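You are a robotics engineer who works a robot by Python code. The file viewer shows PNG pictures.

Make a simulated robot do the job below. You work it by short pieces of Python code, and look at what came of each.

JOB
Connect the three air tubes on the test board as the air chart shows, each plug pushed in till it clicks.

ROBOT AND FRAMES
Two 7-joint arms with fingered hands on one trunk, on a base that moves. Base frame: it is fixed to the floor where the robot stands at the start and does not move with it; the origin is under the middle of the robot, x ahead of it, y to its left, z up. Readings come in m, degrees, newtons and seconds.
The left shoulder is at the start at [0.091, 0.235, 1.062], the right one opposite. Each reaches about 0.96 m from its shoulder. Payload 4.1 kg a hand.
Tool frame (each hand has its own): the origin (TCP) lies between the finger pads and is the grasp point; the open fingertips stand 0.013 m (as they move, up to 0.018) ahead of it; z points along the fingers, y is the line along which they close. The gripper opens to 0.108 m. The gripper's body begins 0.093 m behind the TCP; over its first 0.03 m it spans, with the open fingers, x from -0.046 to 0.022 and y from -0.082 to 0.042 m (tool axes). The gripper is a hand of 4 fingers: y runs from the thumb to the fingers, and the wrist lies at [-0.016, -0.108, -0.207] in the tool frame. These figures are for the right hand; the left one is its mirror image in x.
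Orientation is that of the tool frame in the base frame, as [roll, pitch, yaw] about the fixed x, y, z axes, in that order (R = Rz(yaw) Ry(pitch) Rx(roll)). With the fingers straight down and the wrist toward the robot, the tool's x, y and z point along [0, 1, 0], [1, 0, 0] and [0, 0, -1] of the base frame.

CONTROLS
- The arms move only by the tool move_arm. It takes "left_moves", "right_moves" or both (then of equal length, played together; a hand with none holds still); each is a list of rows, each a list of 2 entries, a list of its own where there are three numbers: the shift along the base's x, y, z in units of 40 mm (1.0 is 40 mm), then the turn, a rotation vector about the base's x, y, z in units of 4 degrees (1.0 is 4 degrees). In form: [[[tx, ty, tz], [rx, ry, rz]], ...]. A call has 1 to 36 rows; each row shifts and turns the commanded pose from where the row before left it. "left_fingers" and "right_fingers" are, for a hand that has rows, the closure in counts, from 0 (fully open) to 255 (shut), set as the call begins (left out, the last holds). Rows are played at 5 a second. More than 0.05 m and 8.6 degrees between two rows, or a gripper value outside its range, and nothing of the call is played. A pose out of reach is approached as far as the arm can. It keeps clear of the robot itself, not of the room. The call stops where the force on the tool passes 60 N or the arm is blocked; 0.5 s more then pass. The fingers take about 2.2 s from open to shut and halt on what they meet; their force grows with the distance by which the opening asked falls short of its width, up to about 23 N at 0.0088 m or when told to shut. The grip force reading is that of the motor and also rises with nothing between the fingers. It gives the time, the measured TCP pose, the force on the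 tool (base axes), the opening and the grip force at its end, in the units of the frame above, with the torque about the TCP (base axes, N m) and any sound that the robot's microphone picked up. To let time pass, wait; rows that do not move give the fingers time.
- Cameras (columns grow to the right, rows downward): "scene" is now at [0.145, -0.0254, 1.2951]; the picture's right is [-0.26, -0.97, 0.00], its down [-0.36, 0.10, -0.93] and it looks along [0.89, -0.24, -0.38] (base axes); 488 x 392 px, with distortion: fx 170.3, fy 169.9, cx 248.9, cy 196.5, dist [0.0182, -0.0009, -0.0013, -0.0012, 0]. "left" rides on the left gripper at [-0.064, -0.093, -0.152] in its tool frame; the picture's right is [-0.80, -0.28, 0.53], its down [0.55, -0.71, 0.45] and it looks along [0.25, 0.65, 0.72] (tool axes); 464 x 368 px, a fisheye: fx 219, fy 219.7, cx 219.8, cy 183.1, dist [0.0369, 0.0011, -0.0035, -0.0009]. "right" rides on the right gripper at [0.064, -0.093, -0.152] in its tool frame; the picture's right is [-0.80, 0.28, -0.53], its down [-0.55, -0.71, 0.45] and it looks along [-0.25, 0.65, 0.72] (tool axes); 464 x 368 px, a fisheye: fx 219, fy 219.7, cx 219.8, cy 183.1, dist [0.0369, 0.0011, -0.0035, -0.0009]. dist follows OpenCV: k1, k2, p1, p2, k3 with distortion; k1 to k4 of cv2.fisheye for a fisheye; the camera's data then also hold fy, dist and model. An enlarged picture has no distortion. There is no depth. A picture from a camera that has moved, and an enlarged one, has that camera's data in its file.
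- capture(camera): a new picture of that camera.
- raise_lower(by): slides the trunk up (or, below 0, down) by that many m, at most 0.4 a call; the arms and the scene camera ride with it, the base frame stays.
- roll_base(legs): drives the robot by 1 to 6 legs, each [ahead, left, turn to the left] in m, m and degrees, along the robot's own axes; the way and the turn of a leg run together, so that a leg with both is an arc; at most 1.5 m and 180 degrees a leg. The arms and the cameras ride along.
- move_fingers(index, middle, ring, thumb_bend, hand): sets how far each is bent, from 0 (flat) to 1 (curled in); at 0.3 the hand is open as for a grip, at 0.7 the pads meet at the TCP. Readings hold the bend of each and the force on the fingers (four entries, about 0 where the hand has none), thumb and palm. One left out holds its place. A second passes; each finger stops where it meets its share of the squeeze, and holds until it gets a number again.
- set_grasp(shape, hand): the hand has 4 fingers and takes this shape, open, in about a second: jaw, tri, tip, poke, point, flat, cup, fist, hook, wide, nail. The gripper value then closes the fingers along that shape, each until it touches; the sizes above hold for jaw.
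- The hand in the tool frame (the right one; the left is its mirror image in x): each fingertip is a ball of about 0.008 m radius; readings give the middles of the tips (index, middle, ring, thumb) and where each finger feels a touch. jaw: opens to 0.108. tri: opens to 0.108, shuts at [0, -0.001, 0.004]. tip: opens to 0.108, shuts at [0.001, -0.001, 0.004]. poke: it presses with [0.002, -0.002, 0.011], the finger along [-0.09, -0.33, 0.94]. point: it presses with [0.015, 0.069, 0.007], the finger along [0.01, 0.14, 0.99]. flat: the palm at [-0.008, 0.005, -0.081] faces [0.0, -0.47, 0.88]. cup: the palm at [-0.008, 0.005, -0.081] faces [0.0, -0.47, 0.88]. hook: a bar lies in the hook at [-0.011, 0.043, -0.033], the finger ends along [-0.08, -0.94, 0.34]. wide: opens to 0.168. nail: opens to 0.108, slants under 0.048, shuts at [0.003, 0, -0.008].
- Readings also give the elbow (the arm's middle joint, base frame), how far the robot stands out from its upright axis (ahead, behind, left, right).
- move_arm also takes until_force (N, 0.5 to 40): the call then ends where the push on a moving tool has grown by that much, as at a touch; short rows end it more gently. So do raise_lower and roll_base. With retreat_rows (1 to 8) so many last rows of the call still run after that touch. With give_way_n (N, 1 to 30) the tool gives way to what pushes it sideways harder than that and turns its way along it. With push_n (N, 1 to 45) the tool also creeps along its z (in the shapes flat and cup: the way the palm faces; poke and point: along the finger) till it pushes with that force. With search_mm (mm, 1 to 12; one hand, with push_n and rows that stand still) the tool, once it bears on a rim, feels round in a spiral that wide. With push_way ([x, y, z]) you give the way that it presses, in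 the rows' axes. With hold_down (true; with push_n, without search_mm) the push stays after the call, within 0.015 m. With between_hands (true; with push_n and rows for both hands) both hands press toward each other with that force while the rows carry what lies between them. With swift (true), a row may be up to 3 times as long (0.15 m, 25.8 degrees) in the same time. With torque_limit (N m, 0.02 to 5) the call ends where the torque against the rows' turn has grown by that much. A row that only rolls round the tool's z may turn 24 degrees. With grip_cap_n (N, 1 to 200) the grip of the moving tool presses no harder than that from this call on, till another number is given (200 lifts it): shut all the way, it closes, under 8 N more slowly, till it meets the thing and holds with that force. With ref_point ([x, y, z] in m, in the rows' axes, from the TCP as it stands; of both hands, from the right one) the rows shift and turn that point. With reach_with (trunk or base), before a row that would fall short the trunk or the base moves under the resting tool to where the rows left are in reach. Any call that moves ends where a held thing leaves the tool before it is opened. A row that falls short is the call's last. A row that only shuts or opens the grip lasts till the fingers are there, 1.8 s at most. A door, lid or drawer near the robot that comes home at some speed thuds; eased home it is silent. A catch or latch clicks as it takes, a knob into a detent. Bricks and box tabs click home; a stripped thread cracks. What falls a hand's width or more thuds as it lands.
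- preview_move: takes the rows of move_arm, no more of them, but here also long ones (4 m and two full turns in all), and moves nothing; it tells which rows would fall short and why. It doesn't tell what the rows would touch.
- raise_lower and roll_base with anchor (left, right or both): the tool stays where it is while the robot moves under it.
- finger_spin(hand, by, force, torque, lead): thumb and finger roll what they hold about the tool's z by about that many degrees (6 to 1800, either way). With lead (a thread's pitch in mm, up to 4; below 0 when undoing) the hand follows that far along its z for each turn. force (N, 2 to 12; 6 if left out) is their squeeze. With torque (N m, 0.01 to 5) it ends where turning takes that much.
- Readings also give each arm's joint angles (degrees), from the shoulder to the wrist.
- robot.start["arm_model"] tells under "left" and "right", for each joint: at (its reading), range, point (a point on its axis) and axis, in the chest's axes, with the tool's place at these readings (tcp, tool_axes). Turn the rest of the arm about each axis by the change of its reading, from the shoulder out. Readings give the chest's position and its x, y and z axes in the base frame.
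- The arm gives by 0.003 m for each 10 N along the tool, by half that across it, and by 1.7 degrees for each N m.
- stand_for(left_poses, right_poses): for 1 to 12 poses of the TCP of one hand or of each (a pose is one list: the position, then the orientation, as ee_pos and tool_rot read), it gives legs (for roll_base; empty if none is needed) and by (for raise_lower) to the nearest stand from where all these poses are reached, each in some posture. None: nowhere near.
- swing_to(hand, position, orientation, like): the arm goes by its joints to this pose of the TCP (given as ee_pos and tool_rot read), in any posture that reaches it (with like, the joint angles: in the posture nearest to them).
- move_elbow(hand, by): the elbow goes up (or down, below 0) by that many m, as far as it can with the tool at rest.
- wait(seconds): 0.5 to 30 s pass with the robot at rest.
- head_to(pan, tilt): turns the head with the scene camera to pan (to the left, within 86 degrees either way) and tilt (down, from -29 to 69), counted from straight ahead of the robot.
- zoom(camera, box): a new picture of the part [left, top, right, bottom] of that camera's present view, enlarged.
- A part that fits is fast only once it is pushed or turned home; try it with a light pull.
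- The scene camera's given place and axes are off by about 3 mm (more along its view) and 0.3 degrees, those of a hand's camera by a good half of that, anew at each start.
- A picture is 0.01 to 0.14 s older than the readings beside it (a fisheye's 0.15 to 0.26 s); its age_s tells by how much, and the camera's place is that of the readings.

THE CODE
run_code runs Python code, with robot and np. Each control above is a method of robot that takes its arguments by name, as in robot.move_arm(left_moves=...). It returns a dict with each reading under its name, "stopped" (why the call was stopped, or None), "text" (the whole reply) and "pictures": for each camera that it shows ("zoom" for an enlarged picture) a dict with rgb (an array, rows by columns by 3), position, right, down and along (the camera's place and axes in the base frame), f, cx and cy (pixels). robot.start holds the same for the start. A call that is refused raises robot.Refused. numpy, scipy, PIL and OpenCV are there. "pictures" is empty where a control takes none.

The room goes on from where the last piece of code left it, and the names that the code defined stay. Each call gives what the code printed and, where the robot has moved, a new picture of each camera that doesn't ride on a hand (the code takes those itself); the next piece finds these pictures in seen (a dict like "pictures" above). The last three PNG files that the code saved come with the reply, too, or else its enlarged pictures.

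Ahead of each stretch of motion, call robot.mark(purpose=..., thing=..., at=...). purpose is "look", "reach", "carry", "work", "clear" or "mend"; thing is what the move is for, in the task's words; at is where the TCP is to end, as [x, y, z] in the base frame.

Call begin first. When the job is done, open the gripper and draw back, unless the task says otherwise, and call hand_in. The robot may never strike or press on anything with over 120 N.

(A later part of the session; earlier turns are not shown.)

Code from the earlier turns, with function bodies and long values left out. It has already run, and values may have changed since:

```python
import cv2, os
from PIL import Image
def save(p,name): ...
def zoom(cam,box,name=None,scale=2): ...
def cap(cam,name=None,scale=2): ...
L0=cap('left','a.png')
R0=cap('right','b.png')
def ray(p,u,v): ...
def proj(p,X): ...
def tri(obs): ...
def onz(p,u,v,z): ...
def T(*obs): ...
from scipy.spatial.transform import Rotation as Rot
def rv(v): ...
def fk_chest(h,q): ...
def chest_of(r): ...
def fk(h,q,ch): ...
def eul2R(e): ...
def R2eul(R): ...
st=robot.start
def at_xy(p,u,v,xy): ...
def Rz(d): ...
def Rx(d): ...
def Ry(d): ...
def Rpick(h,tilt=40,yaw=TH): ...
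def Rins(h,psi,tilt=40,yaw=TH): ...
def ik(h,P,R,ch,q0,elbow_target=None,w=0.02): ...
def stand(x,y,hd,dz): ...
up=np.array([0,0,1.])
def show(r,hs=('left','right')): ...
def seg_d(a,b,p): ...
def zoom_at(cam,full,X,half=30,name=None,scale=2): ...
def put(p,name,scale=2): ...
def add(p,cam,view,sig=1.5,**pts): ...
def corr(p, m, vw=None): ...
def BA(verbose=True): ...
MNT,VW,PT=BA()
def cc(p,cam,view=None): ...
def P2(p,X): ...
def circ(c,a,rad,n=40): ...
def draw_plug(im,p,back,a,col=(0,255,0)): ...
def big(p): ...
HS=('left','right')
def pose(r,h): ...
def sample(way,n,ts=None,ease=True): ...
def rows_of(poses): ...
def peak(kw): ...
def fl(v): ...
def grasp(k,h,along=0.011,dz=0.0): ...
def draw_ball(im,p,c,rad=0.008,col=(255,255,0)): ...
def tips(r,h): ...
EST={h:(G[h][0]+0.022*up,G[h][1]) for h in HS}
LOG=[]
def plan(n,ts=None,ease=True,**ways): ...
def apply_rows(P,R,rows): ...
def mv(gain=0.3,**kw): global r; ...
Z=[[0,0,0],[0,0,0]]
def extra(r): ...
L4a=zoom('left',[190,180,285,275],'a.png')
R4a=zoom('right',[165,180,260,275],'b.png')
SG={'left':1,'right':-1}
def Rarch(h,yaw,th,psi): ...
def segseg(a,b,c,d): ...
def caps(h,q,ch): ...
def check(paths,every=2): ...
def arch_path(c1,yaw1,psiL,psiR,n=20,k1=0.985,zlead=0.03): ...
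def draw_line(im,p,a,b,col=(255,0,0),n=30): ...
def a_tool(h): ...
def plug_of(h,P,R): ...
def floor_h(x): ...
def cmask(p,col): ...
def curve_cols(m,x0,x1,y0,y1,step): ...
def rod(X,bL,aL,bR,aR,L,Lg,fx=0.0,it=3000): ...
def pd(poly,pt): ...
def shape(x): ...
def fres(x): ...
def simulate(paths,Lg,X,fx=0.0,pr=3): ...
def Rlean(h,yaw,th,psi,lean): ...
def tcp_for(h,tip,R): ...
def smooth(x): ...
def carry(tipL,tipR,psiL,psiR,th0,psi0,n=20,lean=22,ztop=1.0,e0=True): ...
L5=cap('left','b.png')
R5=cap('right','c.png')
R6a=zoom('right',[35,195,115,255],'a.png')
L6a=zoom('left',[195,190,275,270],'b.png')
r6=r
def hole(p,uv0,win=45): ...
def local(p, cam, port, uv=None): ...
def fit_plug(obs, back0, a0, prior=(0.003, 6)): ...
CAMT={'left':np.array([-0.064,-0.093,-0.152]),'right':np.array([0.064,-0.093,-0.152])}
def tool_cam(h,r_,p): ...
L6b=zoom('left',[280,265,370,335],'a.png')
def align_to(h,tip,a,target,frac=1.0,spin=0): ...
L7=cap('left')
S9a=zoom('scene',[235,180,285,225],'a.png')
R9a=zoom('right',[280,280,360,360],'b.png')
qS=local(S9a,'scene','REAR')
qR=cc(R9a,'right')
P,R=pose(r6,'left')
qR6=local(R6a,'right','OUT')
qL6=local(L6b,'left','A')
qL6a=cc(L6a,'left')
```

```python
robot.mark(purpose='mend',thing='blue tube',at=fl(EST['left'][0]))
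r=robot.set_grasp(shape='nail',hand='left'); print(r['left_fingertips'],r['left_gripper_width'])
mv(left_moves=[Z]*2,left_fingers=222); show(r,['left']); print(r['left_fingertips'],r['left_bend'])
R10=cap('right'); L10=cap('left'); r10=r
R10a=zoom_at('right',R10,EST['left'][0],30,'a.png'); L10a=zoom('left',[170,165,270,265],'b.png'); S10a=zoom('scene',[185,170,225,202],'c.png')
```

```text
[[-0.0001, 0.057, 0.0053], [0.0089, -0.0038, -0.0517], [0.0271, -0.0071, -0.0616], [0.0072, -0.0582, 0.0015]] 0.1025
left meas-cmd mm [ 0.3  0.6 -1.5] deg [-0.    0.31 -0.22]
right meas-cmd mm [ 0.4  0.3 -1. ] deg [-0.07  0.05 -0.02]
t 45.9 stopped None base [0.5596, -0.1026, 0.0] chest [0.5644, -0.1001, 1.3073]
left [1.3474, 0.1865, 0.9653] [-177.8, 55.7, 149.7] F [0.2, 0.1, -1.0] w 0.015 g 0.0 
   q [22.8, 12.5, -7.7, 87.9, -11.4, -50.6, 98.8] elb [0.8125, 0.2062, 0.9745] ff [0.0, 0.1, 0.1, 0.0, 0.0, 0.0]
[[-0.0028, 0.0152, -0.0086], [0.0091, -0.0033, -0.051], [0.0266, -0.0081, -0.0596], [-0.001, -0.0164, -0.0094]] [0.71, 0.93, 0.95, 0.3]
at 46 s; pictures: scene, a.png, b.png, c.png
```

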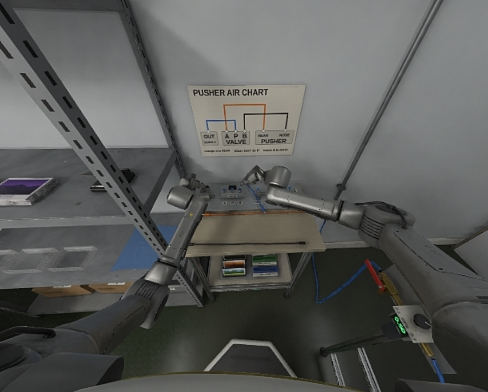

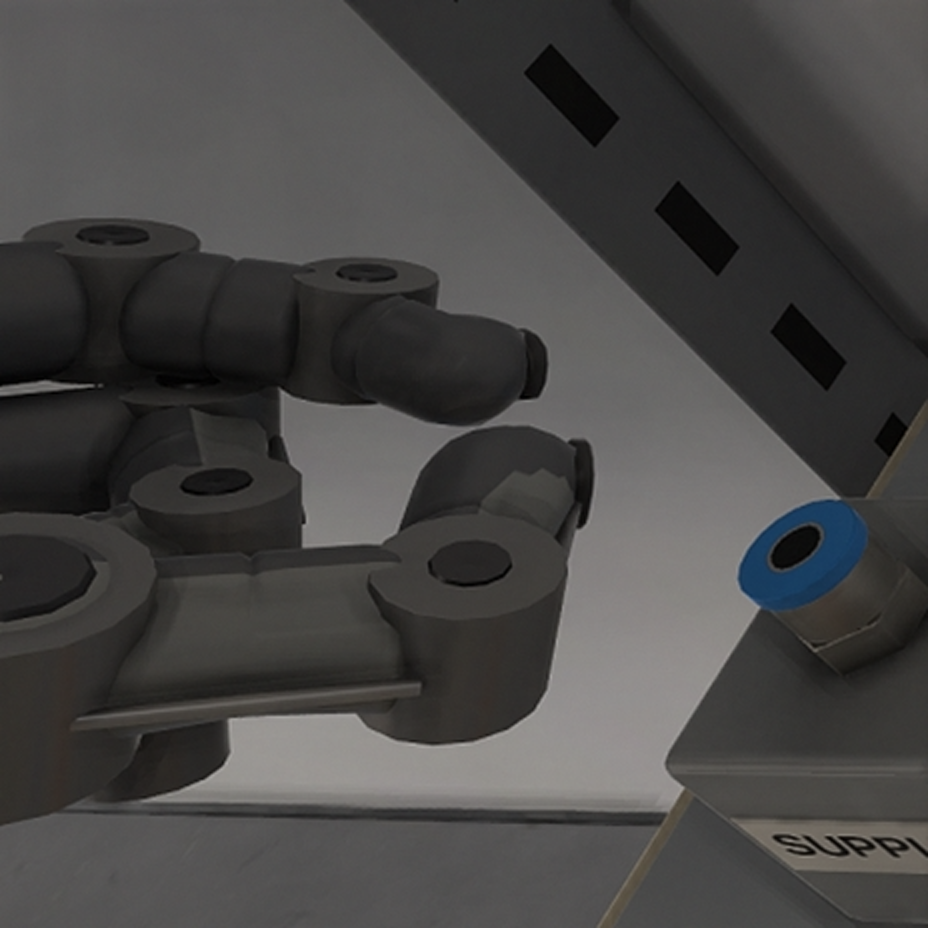

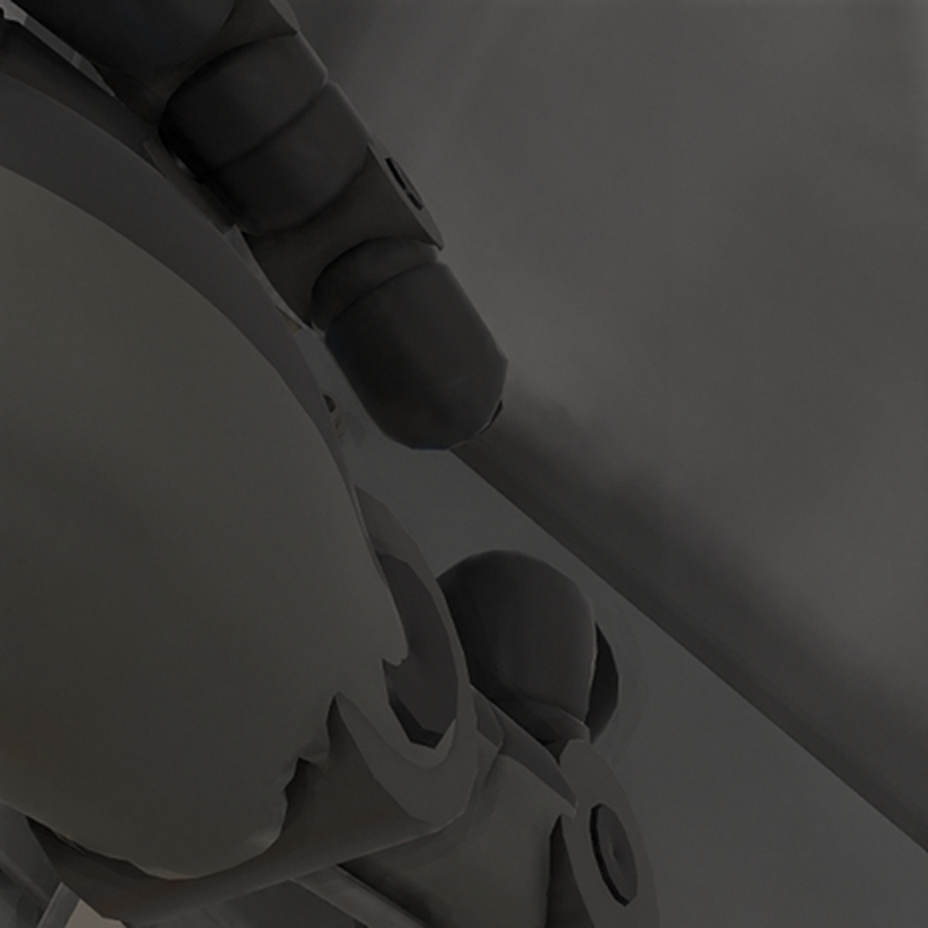

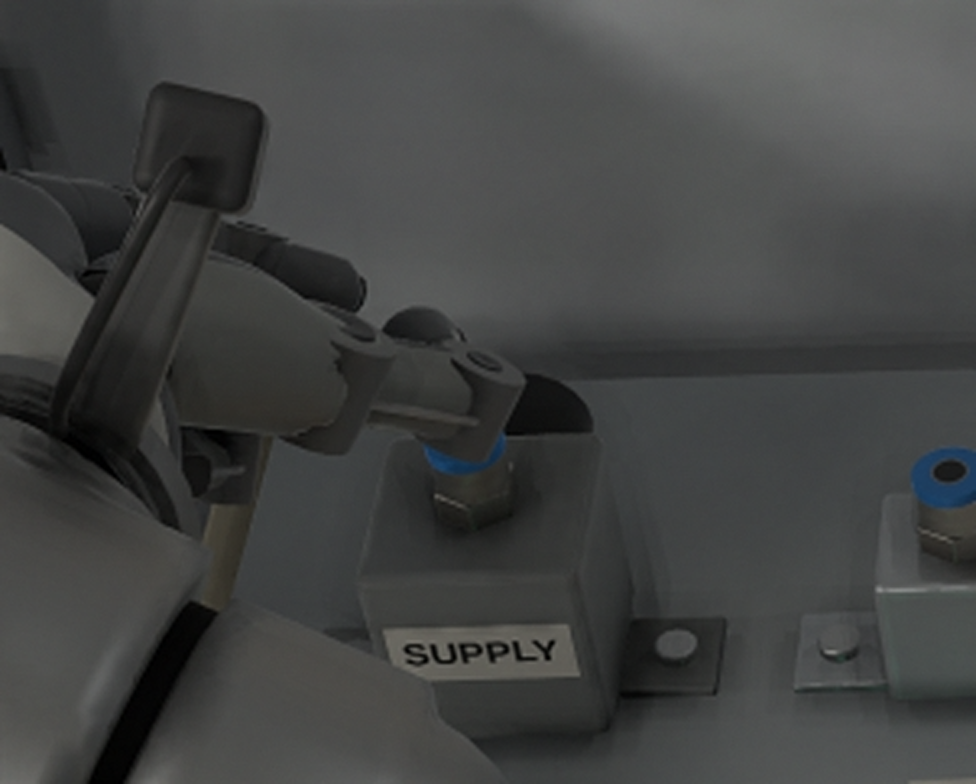

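```python
def rewarp(src,ref,scale=2):
    # show picture src in the pinhole frame of ref (same camera on the same hand)
    H,W=ref['rgb'].shape[:2]; u,v=np.meshgrid((np.arange(W*scale)+.5)/scale-.5,(np.arange(H*scale)+.5)/scale-.5)
    x=(u-ref['cx'])/ref['f']; y=(v-ref['cy'])/ref['f']
    if src.get('model')=='fisheye':
        rr=np.hypot(x,y); th=np.arctan(rr); k=src['dist']; td=th*(1+k[0]*th**2+k[1]*th**4+k[2]*th**6+k[3]*th**8)
        mx=src['cx']+src['f']*td*x/rr; my=src['cy']+src['fy']*td*y/rr
    else: mx=src['cx']+src['f']*x; my=src['cy']+src['f']*y
    return cv2.remap(src['rgb'],mx.astype(np.float32),my.astype(np.float32),cv2.INTER_CUBIC)
def bright(im,g=0.65): return (255*(im/255.)**g).astype(np.uint8)
def tile(ims,crop):
    out=[]
    for im in ims:
        im=bright(im)[crop[1]:crop[3],crop[0]:crop[2]].copy()
        for x in range(0,im.shape[1],50): im[:,x]=(im[:,x]*0.6+[100,100,0]).astype(np.uint8)
        for y in range(0,im.shape[0],50): im[y]=(im[y]*0.6+[100,100,0]).astype(np.uint8)
        out.append(im)
    return np.hstack(out)
Image.fromarray(tile([rewarp(p,L6a) for p in (L4a,L5,L6a,L7)],(220,170,620,650))).save('a.png')
Image.fromarray(tile([rewarp(p,R4a) for p in (R4a,R5)],(280,200,680,680))).save('b.png')
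for x in LOG: print(x['t'],[(x[h+'_grip_force'],x[h+'_gripper_width'],x[h+'_fingertips'][0],x[h+'_fingertips'][3]) for h in ['left']])
```

```text
24.4 [(0.0, 0.0302, [-0.0004, 0.0236, 0.0043], [0.0018, -0.024, 0.0029])]
26.9 [(23.5, 0.0056, [-0.0018, 0.0094, 0.0049], [-0.0015, -0.0114, 0.0025])]
29.2 [(10.5, 0.0052, [-0.0004, 0.01, 0.0056], [-0.0001, -0.0119, 0.0028])]
35.4 [(10.2, 0.0051, [-0.0004, 0.01, 0.0056], [-0.0008, -0.0106, 0.003])]
38.7 [(10.1, 0.0057, [-0.0004, 0.01, 0.0056], [-0.0008, -0.0106, 0.003])]
45.9 [(0.0, 0.015, [-0.0028, 0.0152, -0.0086], [-0.001, -0.0164, -0.0094])]
at 46 s; pictures: a.png, b.png
```

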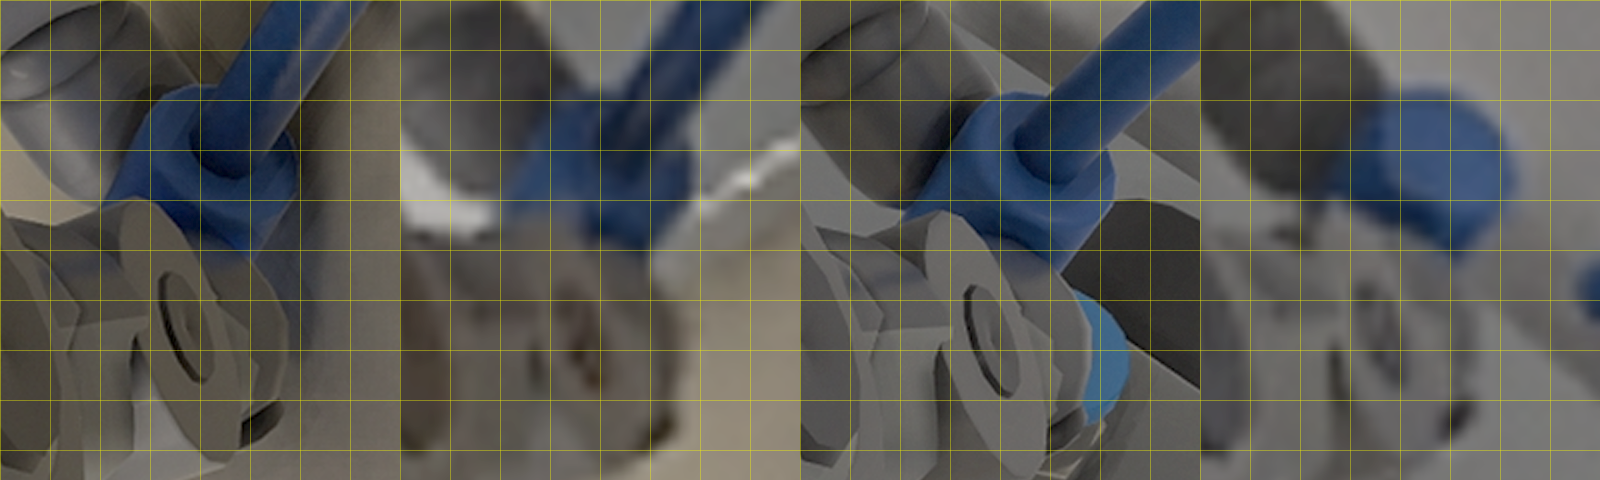

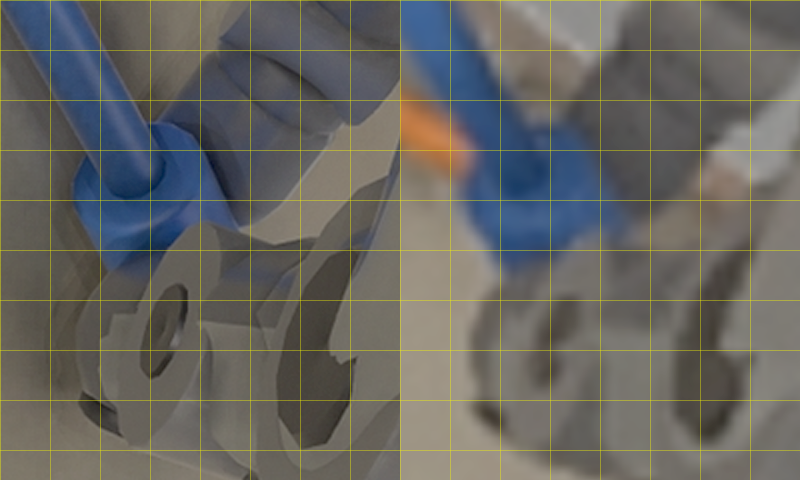

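```python
b,a=fit_plug([(qS,0,517,466,3),(qS,0.0395,581,578,3),(qR,0,309,306,4),(qR,0.025,405,497,4),(qR,0.04,464,616,4)],np.array([1.2921,-0.1256,0.8693]),np.array([-0.84,-0.47,-0.26])/0.997)
print(b,a)
bN,aN=b,a
TIPC={'left':np.array([[-0.0004,0.013,0.0050],[-0.0003,-0.0145,0.003]]),'right':np.array([[0.0005,0.013,0.0045],[0.0005,-0.0145,0.003]])}
def frame_for(h,a,ydir,eff):
    # tool frame in which the plug axis a lies eff degrees from the tool's x toward its z (tip toward the ring side)
    y=ydir-(ydir@a)*a; y/=np.linalg.norm(y); s=SG[h]
    at=np.array([s*np.cos(np.radians(eff)),0,np.sin(np.radians(eff))]); yt=np.array([0,1.,0])
    return np.array([a,y,np.cross(a,y)]).T@np.array([at,yt,np.cross(at,yt)])
hy=np.array([-a[1],a[0],0]); hy/=np.linalg.norm(hy); print(hy)
for roll,eff in [(10,15),(10,20),(6,20)]:
    R=frame_for('right',a,hy*np.cos(np.radians(roll))+up*np.sin(np.radians(roll)),eff)
    c=b+0.014*a+0.0008*up; P=c-R@TIPC['right'].mean(0)
    print(roll,eff,P,R2eul(R),'tips at 24 mm',P+R@[0.0005,0.0195,0.0045],P+R@[-0.001,-0.0205,0.003])
    ps=sample([EST['right'],(P+np.array([-0.005,0.01,0.09]),rv(0.2*Rot.from_matrix(EST['right'][1]@R.T).as_rotvec())@R),(P+0.025*up,R)],14,ts=[0,0.62,1])
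    check({'right':ps},5); print(robot.preview_move(right_moves=rows_of(ps)+[[[0,0,-0.025/0.04],[0,0,0]]])['text'])
```

```text
res [ 1.2 -0.1  0.7 -0.2 -0.5  0.4 -0.9 -0.7  0.1  0.5 -0.2 -0.1  0.2  0.2  0.1]
[ 1.2915 -0.1259  0.87  ] [-0.8328 -0.4775 -0.2803]
[ 0.4974 -0.8675  0.    ]
10 15 [ 1.2794 -0.133   0.8706] [170.7785  -1.4759  27.3519] tips at 24 mm [ 1.289  -0.1505  0.8693] [ 1.2696 -0.1158  0.8644]
5 arms 0.137 wrist-cam | L 0.018 wrist-shelf | R 0.104 upper-plate [ 23.  12.  -8.  88. -11. -51.  99.] [ 62.  27. -72.  92.  25. -79. 122.]
10 arms 0.067 wrist-wrist | L 0.018 wrist-shelf | R 0.176 upper-lever [ 23.  12.  -8.  88. -11. -51.  99.] [  66.   13.  -76.   73.   31. -105.  130.]
14 arms 0.038 wrist-wrist | L 0.018 wrist-shelf | R 0.186 hand-edge [ 23.  12.  -8.  88. -11. -51.  99.] [  65.    7.  -79.   59.   32. -103.  130.]
every row is in reach
right fingertips at the last pose, as now bent (base frame): [[1.283, -0.136, 0.866], [1.265, -0.127, 0.931], [1.246, -0.132, 0.938], [1.278, -0.128, 0.866]]
10 20 [ 1.2797 -0.1328  0.8707] [170.7646   3.4595  26.5502] tips at 24 mm [ 1.289  -0.1505  0.8693] [ 1.2696 -0.1158  0.8645]
5 arms 0.136 wrist-cam | L 0.018 wrist-shelf | R 0.115 upper-plate [ 23.  12.  -8.  88. -11. -51.  99.] [ 64.  26. -73.  91.  28. -80. 121.]
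10 arms 0.064 wrist-wrist | L 0.018 wrist-shelf | R 0.190 upper-pole [ 23.  12.  -8.  88. -11. -51.  99.] [  68.   12.  -78.   69.   36. -106.  127.]
14 arms 0.037 wrist-wrist | L 0.018 wrist-shelf | R 0.193 hand-edge [ 23.  12.  -8.  88. -11. -51.  99.] [  68.    4.  -81.   52.   38. -103.  127.]
every row is in reach
right fingertips at the last pose, as now bent (base frame): [[1.284, -0.136, 0.866], [1.27, -0.124, 0.932], [1.252, -0.128, 0.94], [1.279, -0.128, 0.866]]
6 20 [ 1.2798 -0.133   0.8707] [174.4593   3.6286  27.8568] tips at 24 mm [ 1.2894 -0.1504  0.868 ] [ 1.2692 -0.1159  0.8658]
5 arms 0.142 wrist-cam | L 0.018 wrist-shelf | R 0.115 upper-plate [ 23.  12.  -8.  88. -11. -51.  99.] [ 64.  27. -73.  91.  30. -78. 120.]
10 arms 0.078 wrist-wrist | L 0.018 wrist-shelf | R 0.186 upper-pole [ 23.  12.  -8.  88. -11. -51.  99.] [  68.   14.  -77.   71.   39. -104.  127.]
14 arms 0.052 wrist-wrist | L 0.018 wrist-shelf | R 0.194 fing-edge [ 23.  12.  -8.  88. -11. -51.  99.] [  68.    6.  -81.   55.   40. -101.  126.]
every row is in reach
right fingertips at the last pose, as now bent (base frame): [[1.283, -0.136, 0.866], [1.272, -0.128, 0.933], [1.254, -0.133, 0.941], [1.278, -0.128, 0.866]]
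at 46 s; pictures: scene
```

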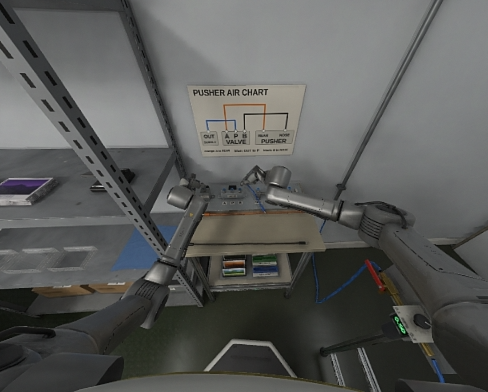

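```python
roll,eff=8,32
R=frame_for('right',a,hy*np.cos(np.radians(roll))+up*np.sin(np.radians(roll)),eff)
c=b+0.014*a+0.0008*up; P=c-R@TIPC['right'].mean(0); GR=(P,R)
print(roll,eff,P,R2eul(R),'tips at 24 mm',P+R@[0.0005,0.0195,0.0045],P+R@[-0.001,-0.0205,0.003])
ps=sample([EST['right'],(P+np.array([-0.005,0.01,0.09]),rv(0.25*Rot.from_matrix(EST['right'][1]@R.T).as_rotvec())@R),(P+0.022*up,R)],16,ts=[0,0.62,1])
check({'right':ps},4); print(peak({'r':rows_of(ps)})); print(robot.preview_move(right_moves=rows_of(ps)+[[[0,0,-0.022/0.04],[0,0,0]]])['text'])
q=np.array(r['right_joint angles'],float)
for p_,R_ in ps+[GR]: q=ik('right',p_,R_,chest_of(r),q)[0]
print(q.round()); 
for n,a_,b_,rad in caps('right',q,chest_of(r)): print(n,a_,b_)
```

```text
8 32 [ 1.2804 -0.1326  0.8706] [172.3482  15.4521  25.6129] tips at 24 mm [ 1.289  -0.1505  0.8687] [ 1.2696 -0.1157  0.8654]
4 arms 0.156 wrist-cam | L 0.018 wrist-shelf | R 0.104 upper-plate [ 23.  12.  -8.  88. -11. -51.  99.] [ 63.  29. -73.  89.  30. -61. 113.]
8 arms 0.126 wrist-wrist | L 0.018 wrist-shelf | R 0.166 upper-plate [ 23.  12.  -8.  88. -11. -51.  99.] [ 70.  22. -77.  83.  40. -95. 121.]
12 arms 0.066 wrist-wrist | L 0.018 wrist-shelf | R 0.202 fing-edge [ 23.  12.  -8.  88. -11. -51.  99.] [  73.    7.  -82.   56.   48. -104.  119.]
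16 arms 0.049 wrist-wrist | L 0.018 wrist-shelf | R 0.192 fing-edge [ 23.  12.  -8.  88. -11. -51.  99.] [  80.  -11. -123.   21.   89.  -89.  112.]
{'r': (np.float64(16.6), np.float64(8.6))}
right hand would fall short: row 16, 17 (row 16: the arm is stretched; short by 0.005 m and 1.0 degrees; the last pose is in reach with the trunk moved by -0.05 m; with reach_with the robot looks for a place from which the rows are in reach)
right fingertips at the last pose, as now bent (base frame): [[1.283, -0.136, 0.866], [1.283, -0.12, 0.932], [1.267, -0.123, 0.944], [1.278, -0.128, 0.866]]
[  79.  -12. -125.   21.   89.  -87.  113.]
upper [ 0.6517 -0.3331  1.3246] [ 0.9644 -0.1582  1.1858]
fore [ 0.9644 -0.1582  1.1858] [ 1.2987 -0.026   1.0992]
wrist [1.229  0.0057 1.0519] [ 1.3142 -0.033   1.1098]
hand [ 1.2445 -0.0013  1.0625] [ 1.2698 -0.1032  0.9601]
fing [ 1.2846 -0.1223  0.9308] [ 1.2746 -0.1359  0.8732]
cam [1.312  0.0072 0.9914] [1.312  0.0072 0.9914]
at 46 s; pictures: scene
```

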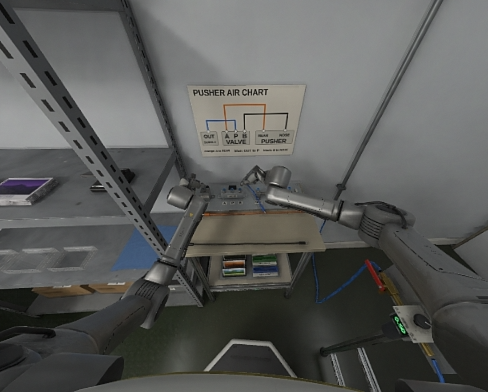

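```python
roll,eff=7,25
R=frame_for('right',a,hy*np.cos(np.radians(roll))+up*np.sin(np.radians(roll)),eff)
c=b+0.014*a+0.0008*up; P=c-R@TIPC['right'].mean(0); GR=(P,R)
ps=sample([EST['right'],(P+np.array([-0.005,0.01,0.085]),rv(0.25*Rot.from_matrix(EST['right'][1]@R.T).as_rotvec())@R),(P+0.024*up,R)],17,ts=[0,0.62,1])
print(peak({'r':rows_of(ps)})); t=robot.preview_move(right_moves=rows_of(ps)+[[[0,0,-0.026/0.04],[0,0,0]]])['text']; print(t)
assert t.startswith('every')
robot.mark(purpose='mend',thing='blue tube, plug at the board edge',at=fl(P))
mv(right_moves=rows_of(ps),right_fingers=193); show(r); extra(r); print(r['right_fingertips'])
R11=cap('right'); R11a=zoom('right',[160,185,260,285]); S11a=zoom('scene',[232,175,292,223],'b.png')
im=big(R11a); q=cc(R11a,'right'); draw_plug(im,q,bN,aN)
for c_ in tips(r,'right'): draw_ball(im,q,c_,0.007)
Image.fromarray(im).save('a.png')
```

```text
{'r': (np.float64(16.0), np.float64(7.6))}
every row is in reach
right fingertips at the last pose, as now bent (base frame): [[1.283, -0.136, 0.864], [1.276, -0.124, 0.931], [1.26, -0.128, 0.941], [1.278, -0.128, 0.864]]
left meas-cmd mm [ 1.3  0.5 -1.3] deg [-0.    0.21 -0.16]
right meas-cmd mm [-0.6  1.3 -0.5] deg [0.14 0.   0.22]
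t 50.5 stopped None base [0.5596, -0.1026, 0.0] chest [0.5638, -0.0995, 1.3053]
left [1.3485, 0.1866, 0.965] [-177.8, 55.7, 149.7] F [-0.6, -0.9, 0.1] w 0.015 g 0.0 
   q [22.8, 12.6, -7.6, 88.1, -11.4, -50.8, 98.7] elb [0.8121, 0.2055, 0.9716] ff [0.0, 0.0, 0.0, 0.0, 0.1, 0.0]
right [1.2795, -0.1315, 0.8942] [173.6, 8.5, 27.2] F [-1.1, 0.8, -0.6] w 0.0272 g 0.1 
   q [70.5, 2.5, -82.3, 47.7, 43.9, -102.1, 121.7] elb [0.9924, -0.2491, 1.1715] ff [0.0, 0.0, 0.1, 0.1, 0.0, 0.0]
["right joints allow a turn about the tool's z of: [10.0, -160.0]"]
[[0.0002, 0.0202, 0.0044], [-0.0088, -0.0042, -0.0518], [-0.027, -0.0076, -0.0595], [-0.001, -0.0223, 0.0032]]
at 50 s; pictures: scene, b.png, a.png
```

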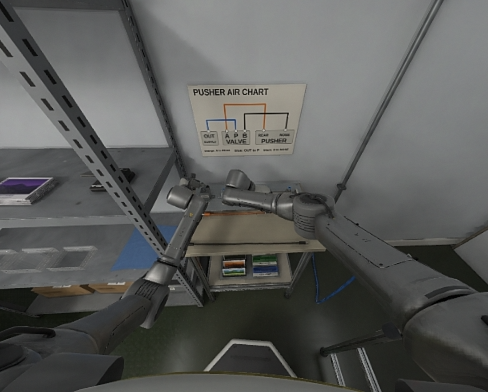

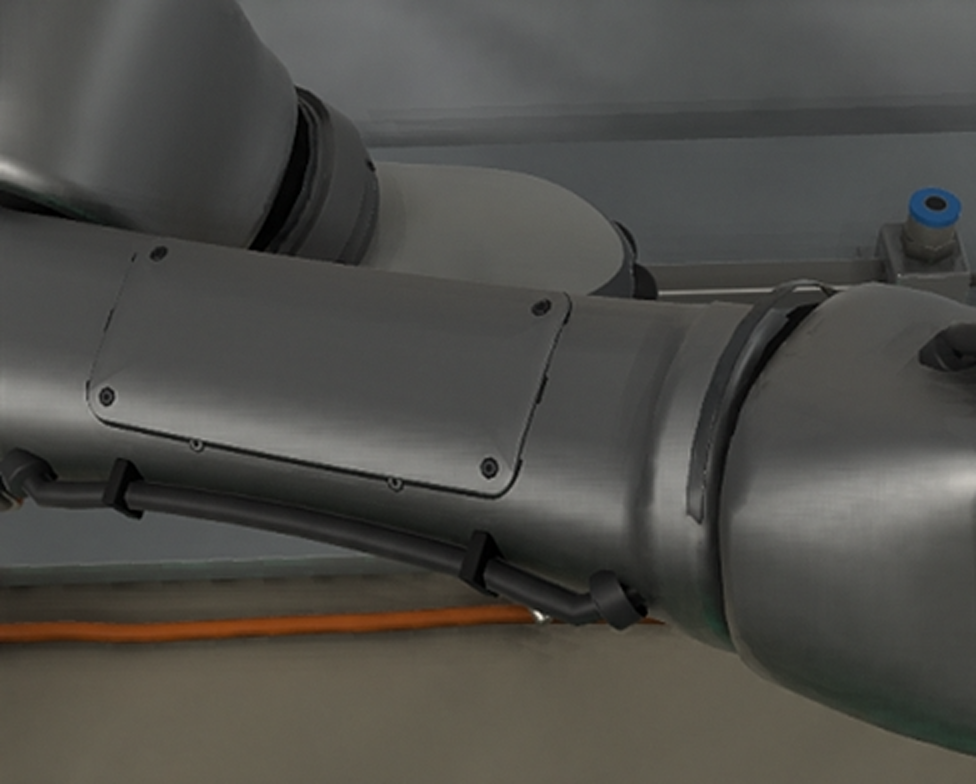

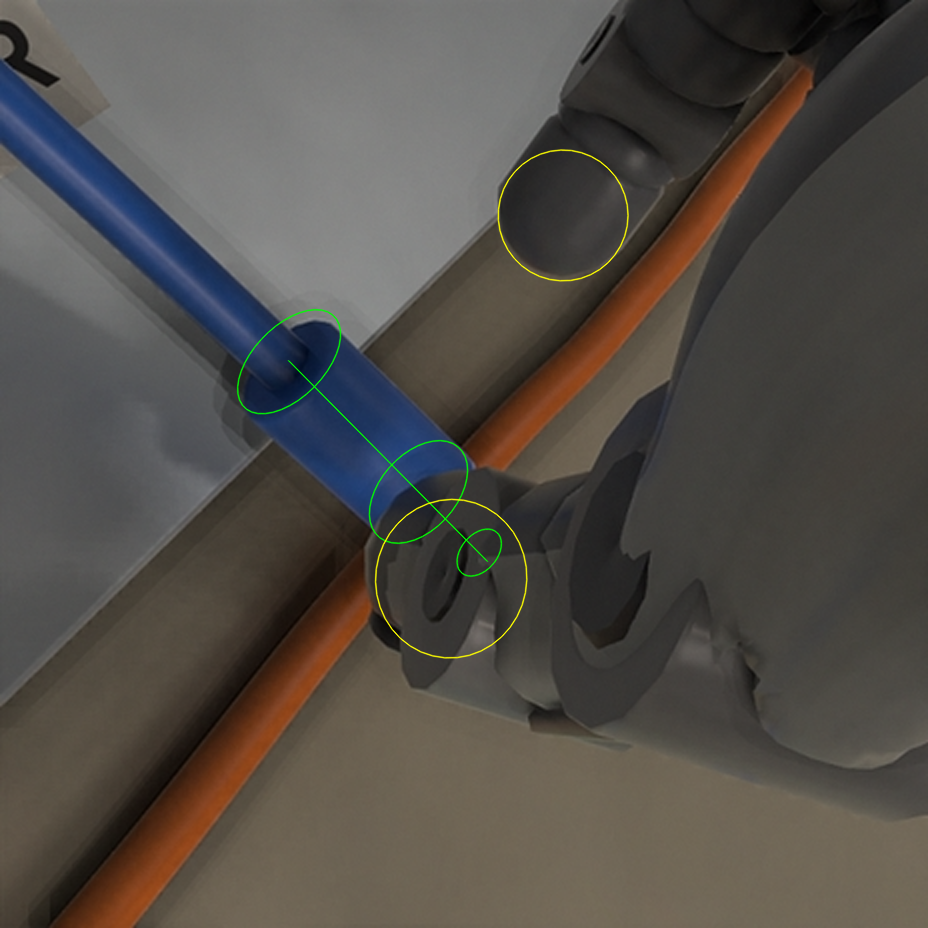

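```python
robot.mark(purpose='mend',thing='blue tube, plug at the board edge',at=fl(GR[0]))
tg=(GR[0]+np.array([-0.0005,0.0003,-0.001]),GR[1])
mv(**plan(4,right=[tg]),until_force=3); show(r,['right']); print(r.get('right_touch'))
R12p=zoom('right',[165,180,260,275],'b.png')
mv(right_moves=[Z]*2,right_fingers=255,grip_cap_n=5); show(r,['right']); print(r.get('right_touch'),r['right_fingertips']); extra(r)
R12a=zoom('right',[165,180,260,275],'a.png')
```

```text
left meas-cmd mm [ 0.9  0.2 -0.9] deg [-0.05  0.06 -0.11]
right meas-cmd mm [ 0.8 -0.3  1.4] deg [0.14 0.   0.22]
t 52.3 stopped stopped in row 4 (right hand): the force on the tool changed by as much as was asked; the commanded pose now lies on the row's line, as far along as the tool got base [0.5596, -0.1026, 0.0] chest [0.5637, -0.0994, 1.3053]
right [1.2804, -0.1328, 0.8711] [173.6, 8.5, 27.2] F [-0.2, 0.5, 0.3] w 0.0256 g 0.1 
   q [69.4, -0.2, -83.5, 42.0, 43.4, -98.7, 120.7] elb [0.982, -0.2337, 1.1591] ff [0.4, 0.0, 0.1, 0.0, 0.0, 0.0]
[[0.0023, 0.0229, 0.0139], None, None, None]
left meas-cmd mm [ 0.5  0.2 -0.5] deg [-0.04  0.04 -0.08]
right meas-cmd mm [0.4 1.  1.1] deg [-0.09 -0.05 -0.09]
t 54.0 stopped None base [0.5596, -0.1026, 0.0] chest [0.5634, -0.0996, 1.3054]
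right [1.2808, -0.1318, 0.8722] [173.5, 8.5, 27.1] F [1.4, -1.5, 3.0] w 0.0096 g 5.2 
   q [69.4, -0.2, -83.6, 42.0, 43.4, -98.7, 120.7] elb [0.982, -0.2337, 1.1591] ff [6.4, 0.0, 0.0, 0.0, 3.7, 0.0]
[[0.0018, 0.0085, 0.0087], None, None, [0.0013, -0.007, 0.0044]] [[0.0011, 0.0114, 0.0039], [-0.0091, -0.004, -0.0575], [-0.0275, -0.0068, -0.066], [0.0004, -0.0133, 0.003]]
["right joints allow a turn about the tool's z of: [0.0, -160.0]"]
at 54 s; pictures: scene, b.png, a.png
```

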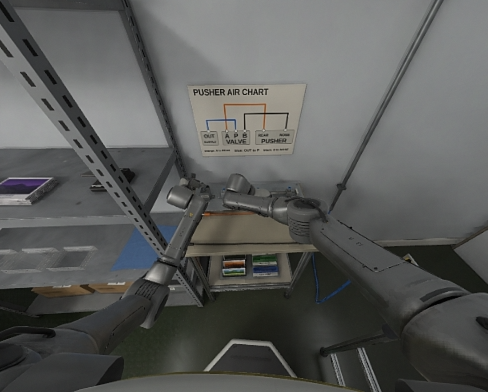

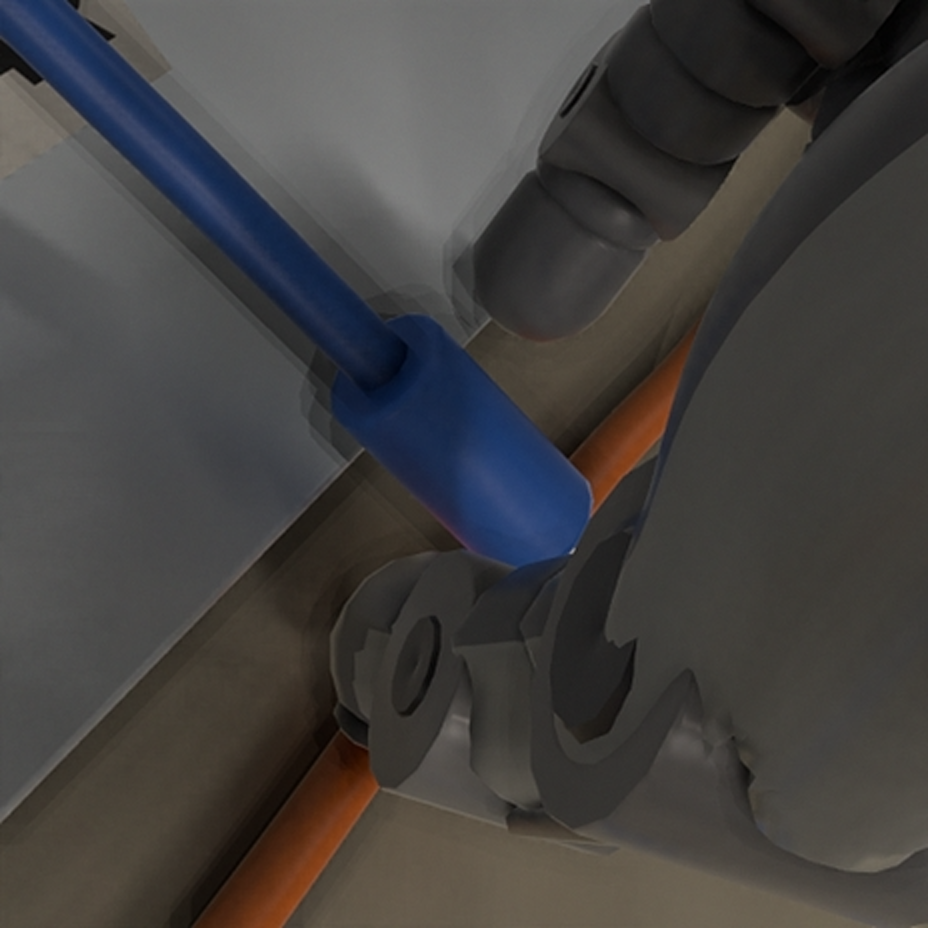

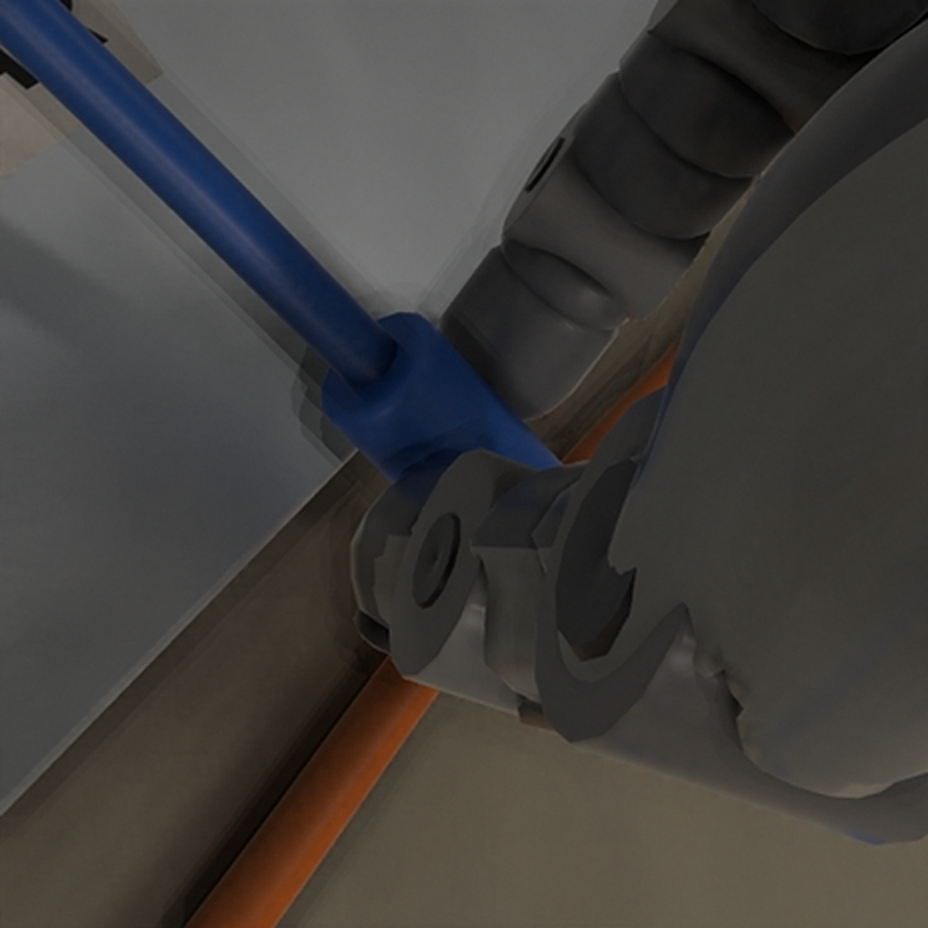

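```python
CAMR={h:np.mean([tool_cam(h,st,p)[1] for p in ([L0] if h=='left' else [R0])],0) for h in HS}
def toolcam(p,h):
    # the same picture, with the camera placed in its own tool frame
    s=-SG[h]
    C=np.array([[-0.80,0.28*s,-0.53*s],[-0.55*s,-0.71,0.45],[-0.25*s,0.65,0.72]]).T
    C=CAMR[h]; q=dict(p); q.update(position=CAMT[h].copy(),right=C[:,0],down=C[:,1],along=C[:,2])
    return corr(q,MNT[h])
def seat(p,h,uv,eff,r_):
    q=toolcam(p,h); f=np.array(r_[h+'_fingertips']); mid=(f[0]+f[3])/2+[0,0.0006,0]
    o,d=ray(q,(uv[0]-.5)/2,(uv[1]-.5)/2); X=o+d*(mid[1]-o[1])/d[1]
    s=SG[h]; e=np.radians(eff); at=np.array([s*np.cos(e),0,np.sin(e)]); n=np.array([-s*np.sin(e),0,np.cos(e)])
    print(h,'back in tool',X,'along %.1f'%((mid-X)@at*1000),'out %.1f'%((X-mid)@n*1000)); return X
seat(L4a,'left',(422,358),40,LOG[1]); seat(R4a,'right',(412,372),40,LOG[1]); seat(L6a,'left',(468,333),34,r6)
X=seat(R12a,'right',(376,364),25,r)
q=toolcam(R12a,'right'); im=bright(big(R12a)); e=np.radians(25); draw_plug(im,q,X,np.array([-np.cos(e),0,np.sin(e)]))
f=np.array(r['right_fingertips']); draw_ball(im,q,f[0],0.007); draw_ball(im,q,f[3],0.008); Image.fromarray(im).save('a.png')
```

```text
left back in tool [-0.0126 -0.0004 -0.0019] along 12.0 out 2.8
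right back in tool [ 0.0104 -0.0002  0.0002] along 8.7 out 3.6
left back in tool [-0.0122  0.0003  0.0026] along 10.6 out 5.1
right back in tool [ 0.0133 -0.0004  0.0021] along 11.9 out 4.1
at 54 s; pictures: a.png
```

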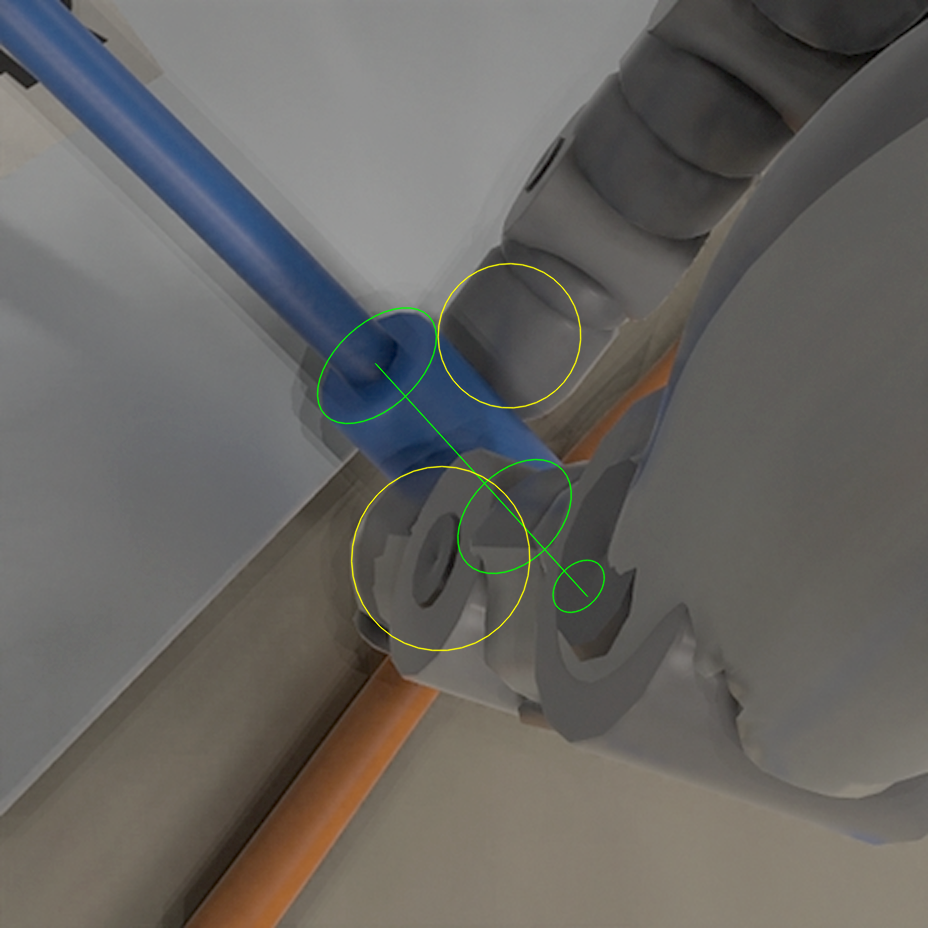

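```python
P,R=EST['right']; e=np.radians(24); at=np.array([-np.cos(e),0,np.sin(e)]); nt=np.array([np.sin(e),0,np.cos(e)])
robot.mark(purpose='mend',thing='blue tube, deeper grip on the plug',at=fl(P))
d1=R@(0.0042*at+np.array([0,-0.0018,0])); d2=R@(0.0035*nt)
rows=[Z,Z,[fl(d1/0.04),[0,0,0]],[fl(d2/0.08),[0,0,0]],[fl(d2/0.08),[0,0,0]]]
mv(right_moves=rows,right_fingers=211); show(r,['right']); print(r.get('right_touch'),r['right_fingertips'])
R13p=zoom('right',[165,180,260,275]); Image.fromarray(bright(big(R13p))).save('a.png')
```

```text
left meas-cmd mm [-0.   0.2 -0.2] deg [-0.02  0.03 -0.05]
right meas-cmd mm [-1.7  0.4  1.6] deg [0.03 0.01 0.03]
t 56.3 stopped None base [0.5595, -0.1026, 0.0] chest [0.5635, -0.0981, 1.3059]
right [1.2755, -0.1324, 0.8684] [173.6, 8.5, 27.2] F [-2.9, 0.1, 5.5] w 0.0191 g 0.0 
   q [68.8, 0.4, -83.2, 43.4, 43.0, -99.2, 121.2] elb [0.9843, -0.2387, 1.1563] ff [0.3, 0.1, 0.0, 0.1, 0.0, 0.0]
[[0.0027, 0.0213, 0.0107], None, None, None] [[0.0002, 0.0171, 0.0056], [-0.0096, -0.0052, -0.0528], [-0.0268, -0.0078, -0.06], [-0.0002, -0.0181, 0.0025]]
at 56 s; pictures: scene, a.png
```

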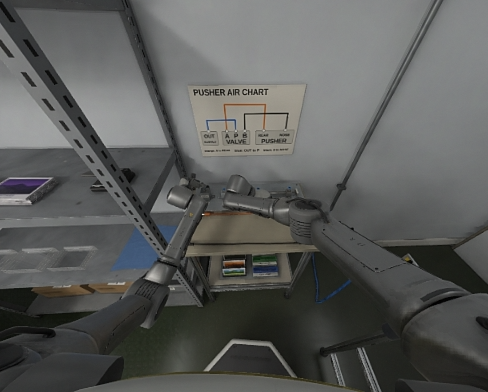

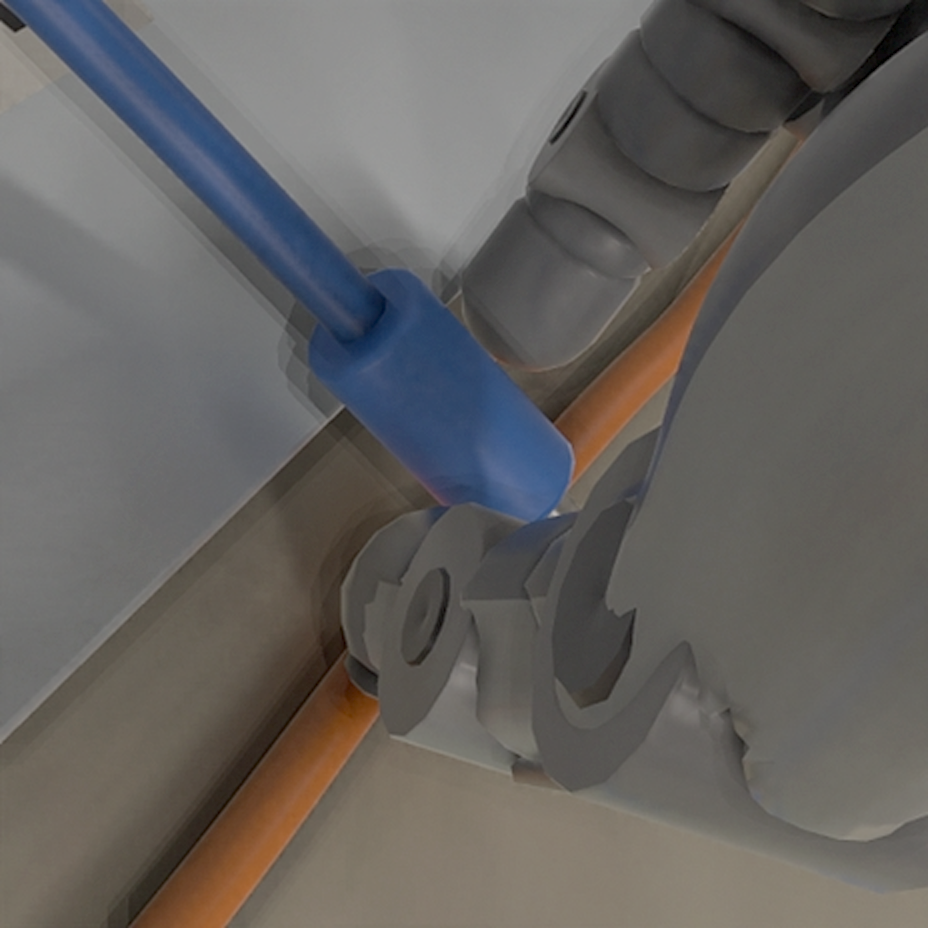

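```python
mv(right_moves=[Z]*2,right_fingers=255,grip_cap_n=4); show(r,['right']); print(r.get('right_touch'),r['right_fingertips'])
R13a=zoom('right',[165,180,260,275]); Image.fromarray(bright(big(R13a))).save('a.png')
```

```text
left meas-cmd mm [-0.   0.2 -0. ] deg [-0.02  0.02 -0.04]
right meas-cmd mm [-0.9  0.3  1.5] deg [0.06 0.14 0.1 ]
t 57.8 stopped None base [0.5596, -0.1025, 0.0] chest [0.5631, -0.0977, 1.3059]
right [1.2758, -0.1324, 0.8688] [173.7, 8.6, 27.3] F [-2.3, 1.0, 6.7] w 0.0017 g 3.5 
   q [68.9, 0.4, -83.1, 43.5, 43.0, -99.2, 121.2] elb [0.9852, -0.2365, 1.156] ff [5.6, 0.0, 0.0, 0.0, 5.3, 0.1]
[[0.001, 0.0042, 0.0053], None, None, [-0.0003, -0.0084, 0.0062]] [[0.001, 0.0082, 0.0042], [-0.0093, -0.0041, -0.0578], [-0.0265, -0.0076, -0.0658], [0.0003, -0.0142, 0.0046]]
at 58 s; pictures: scene, a.png
```

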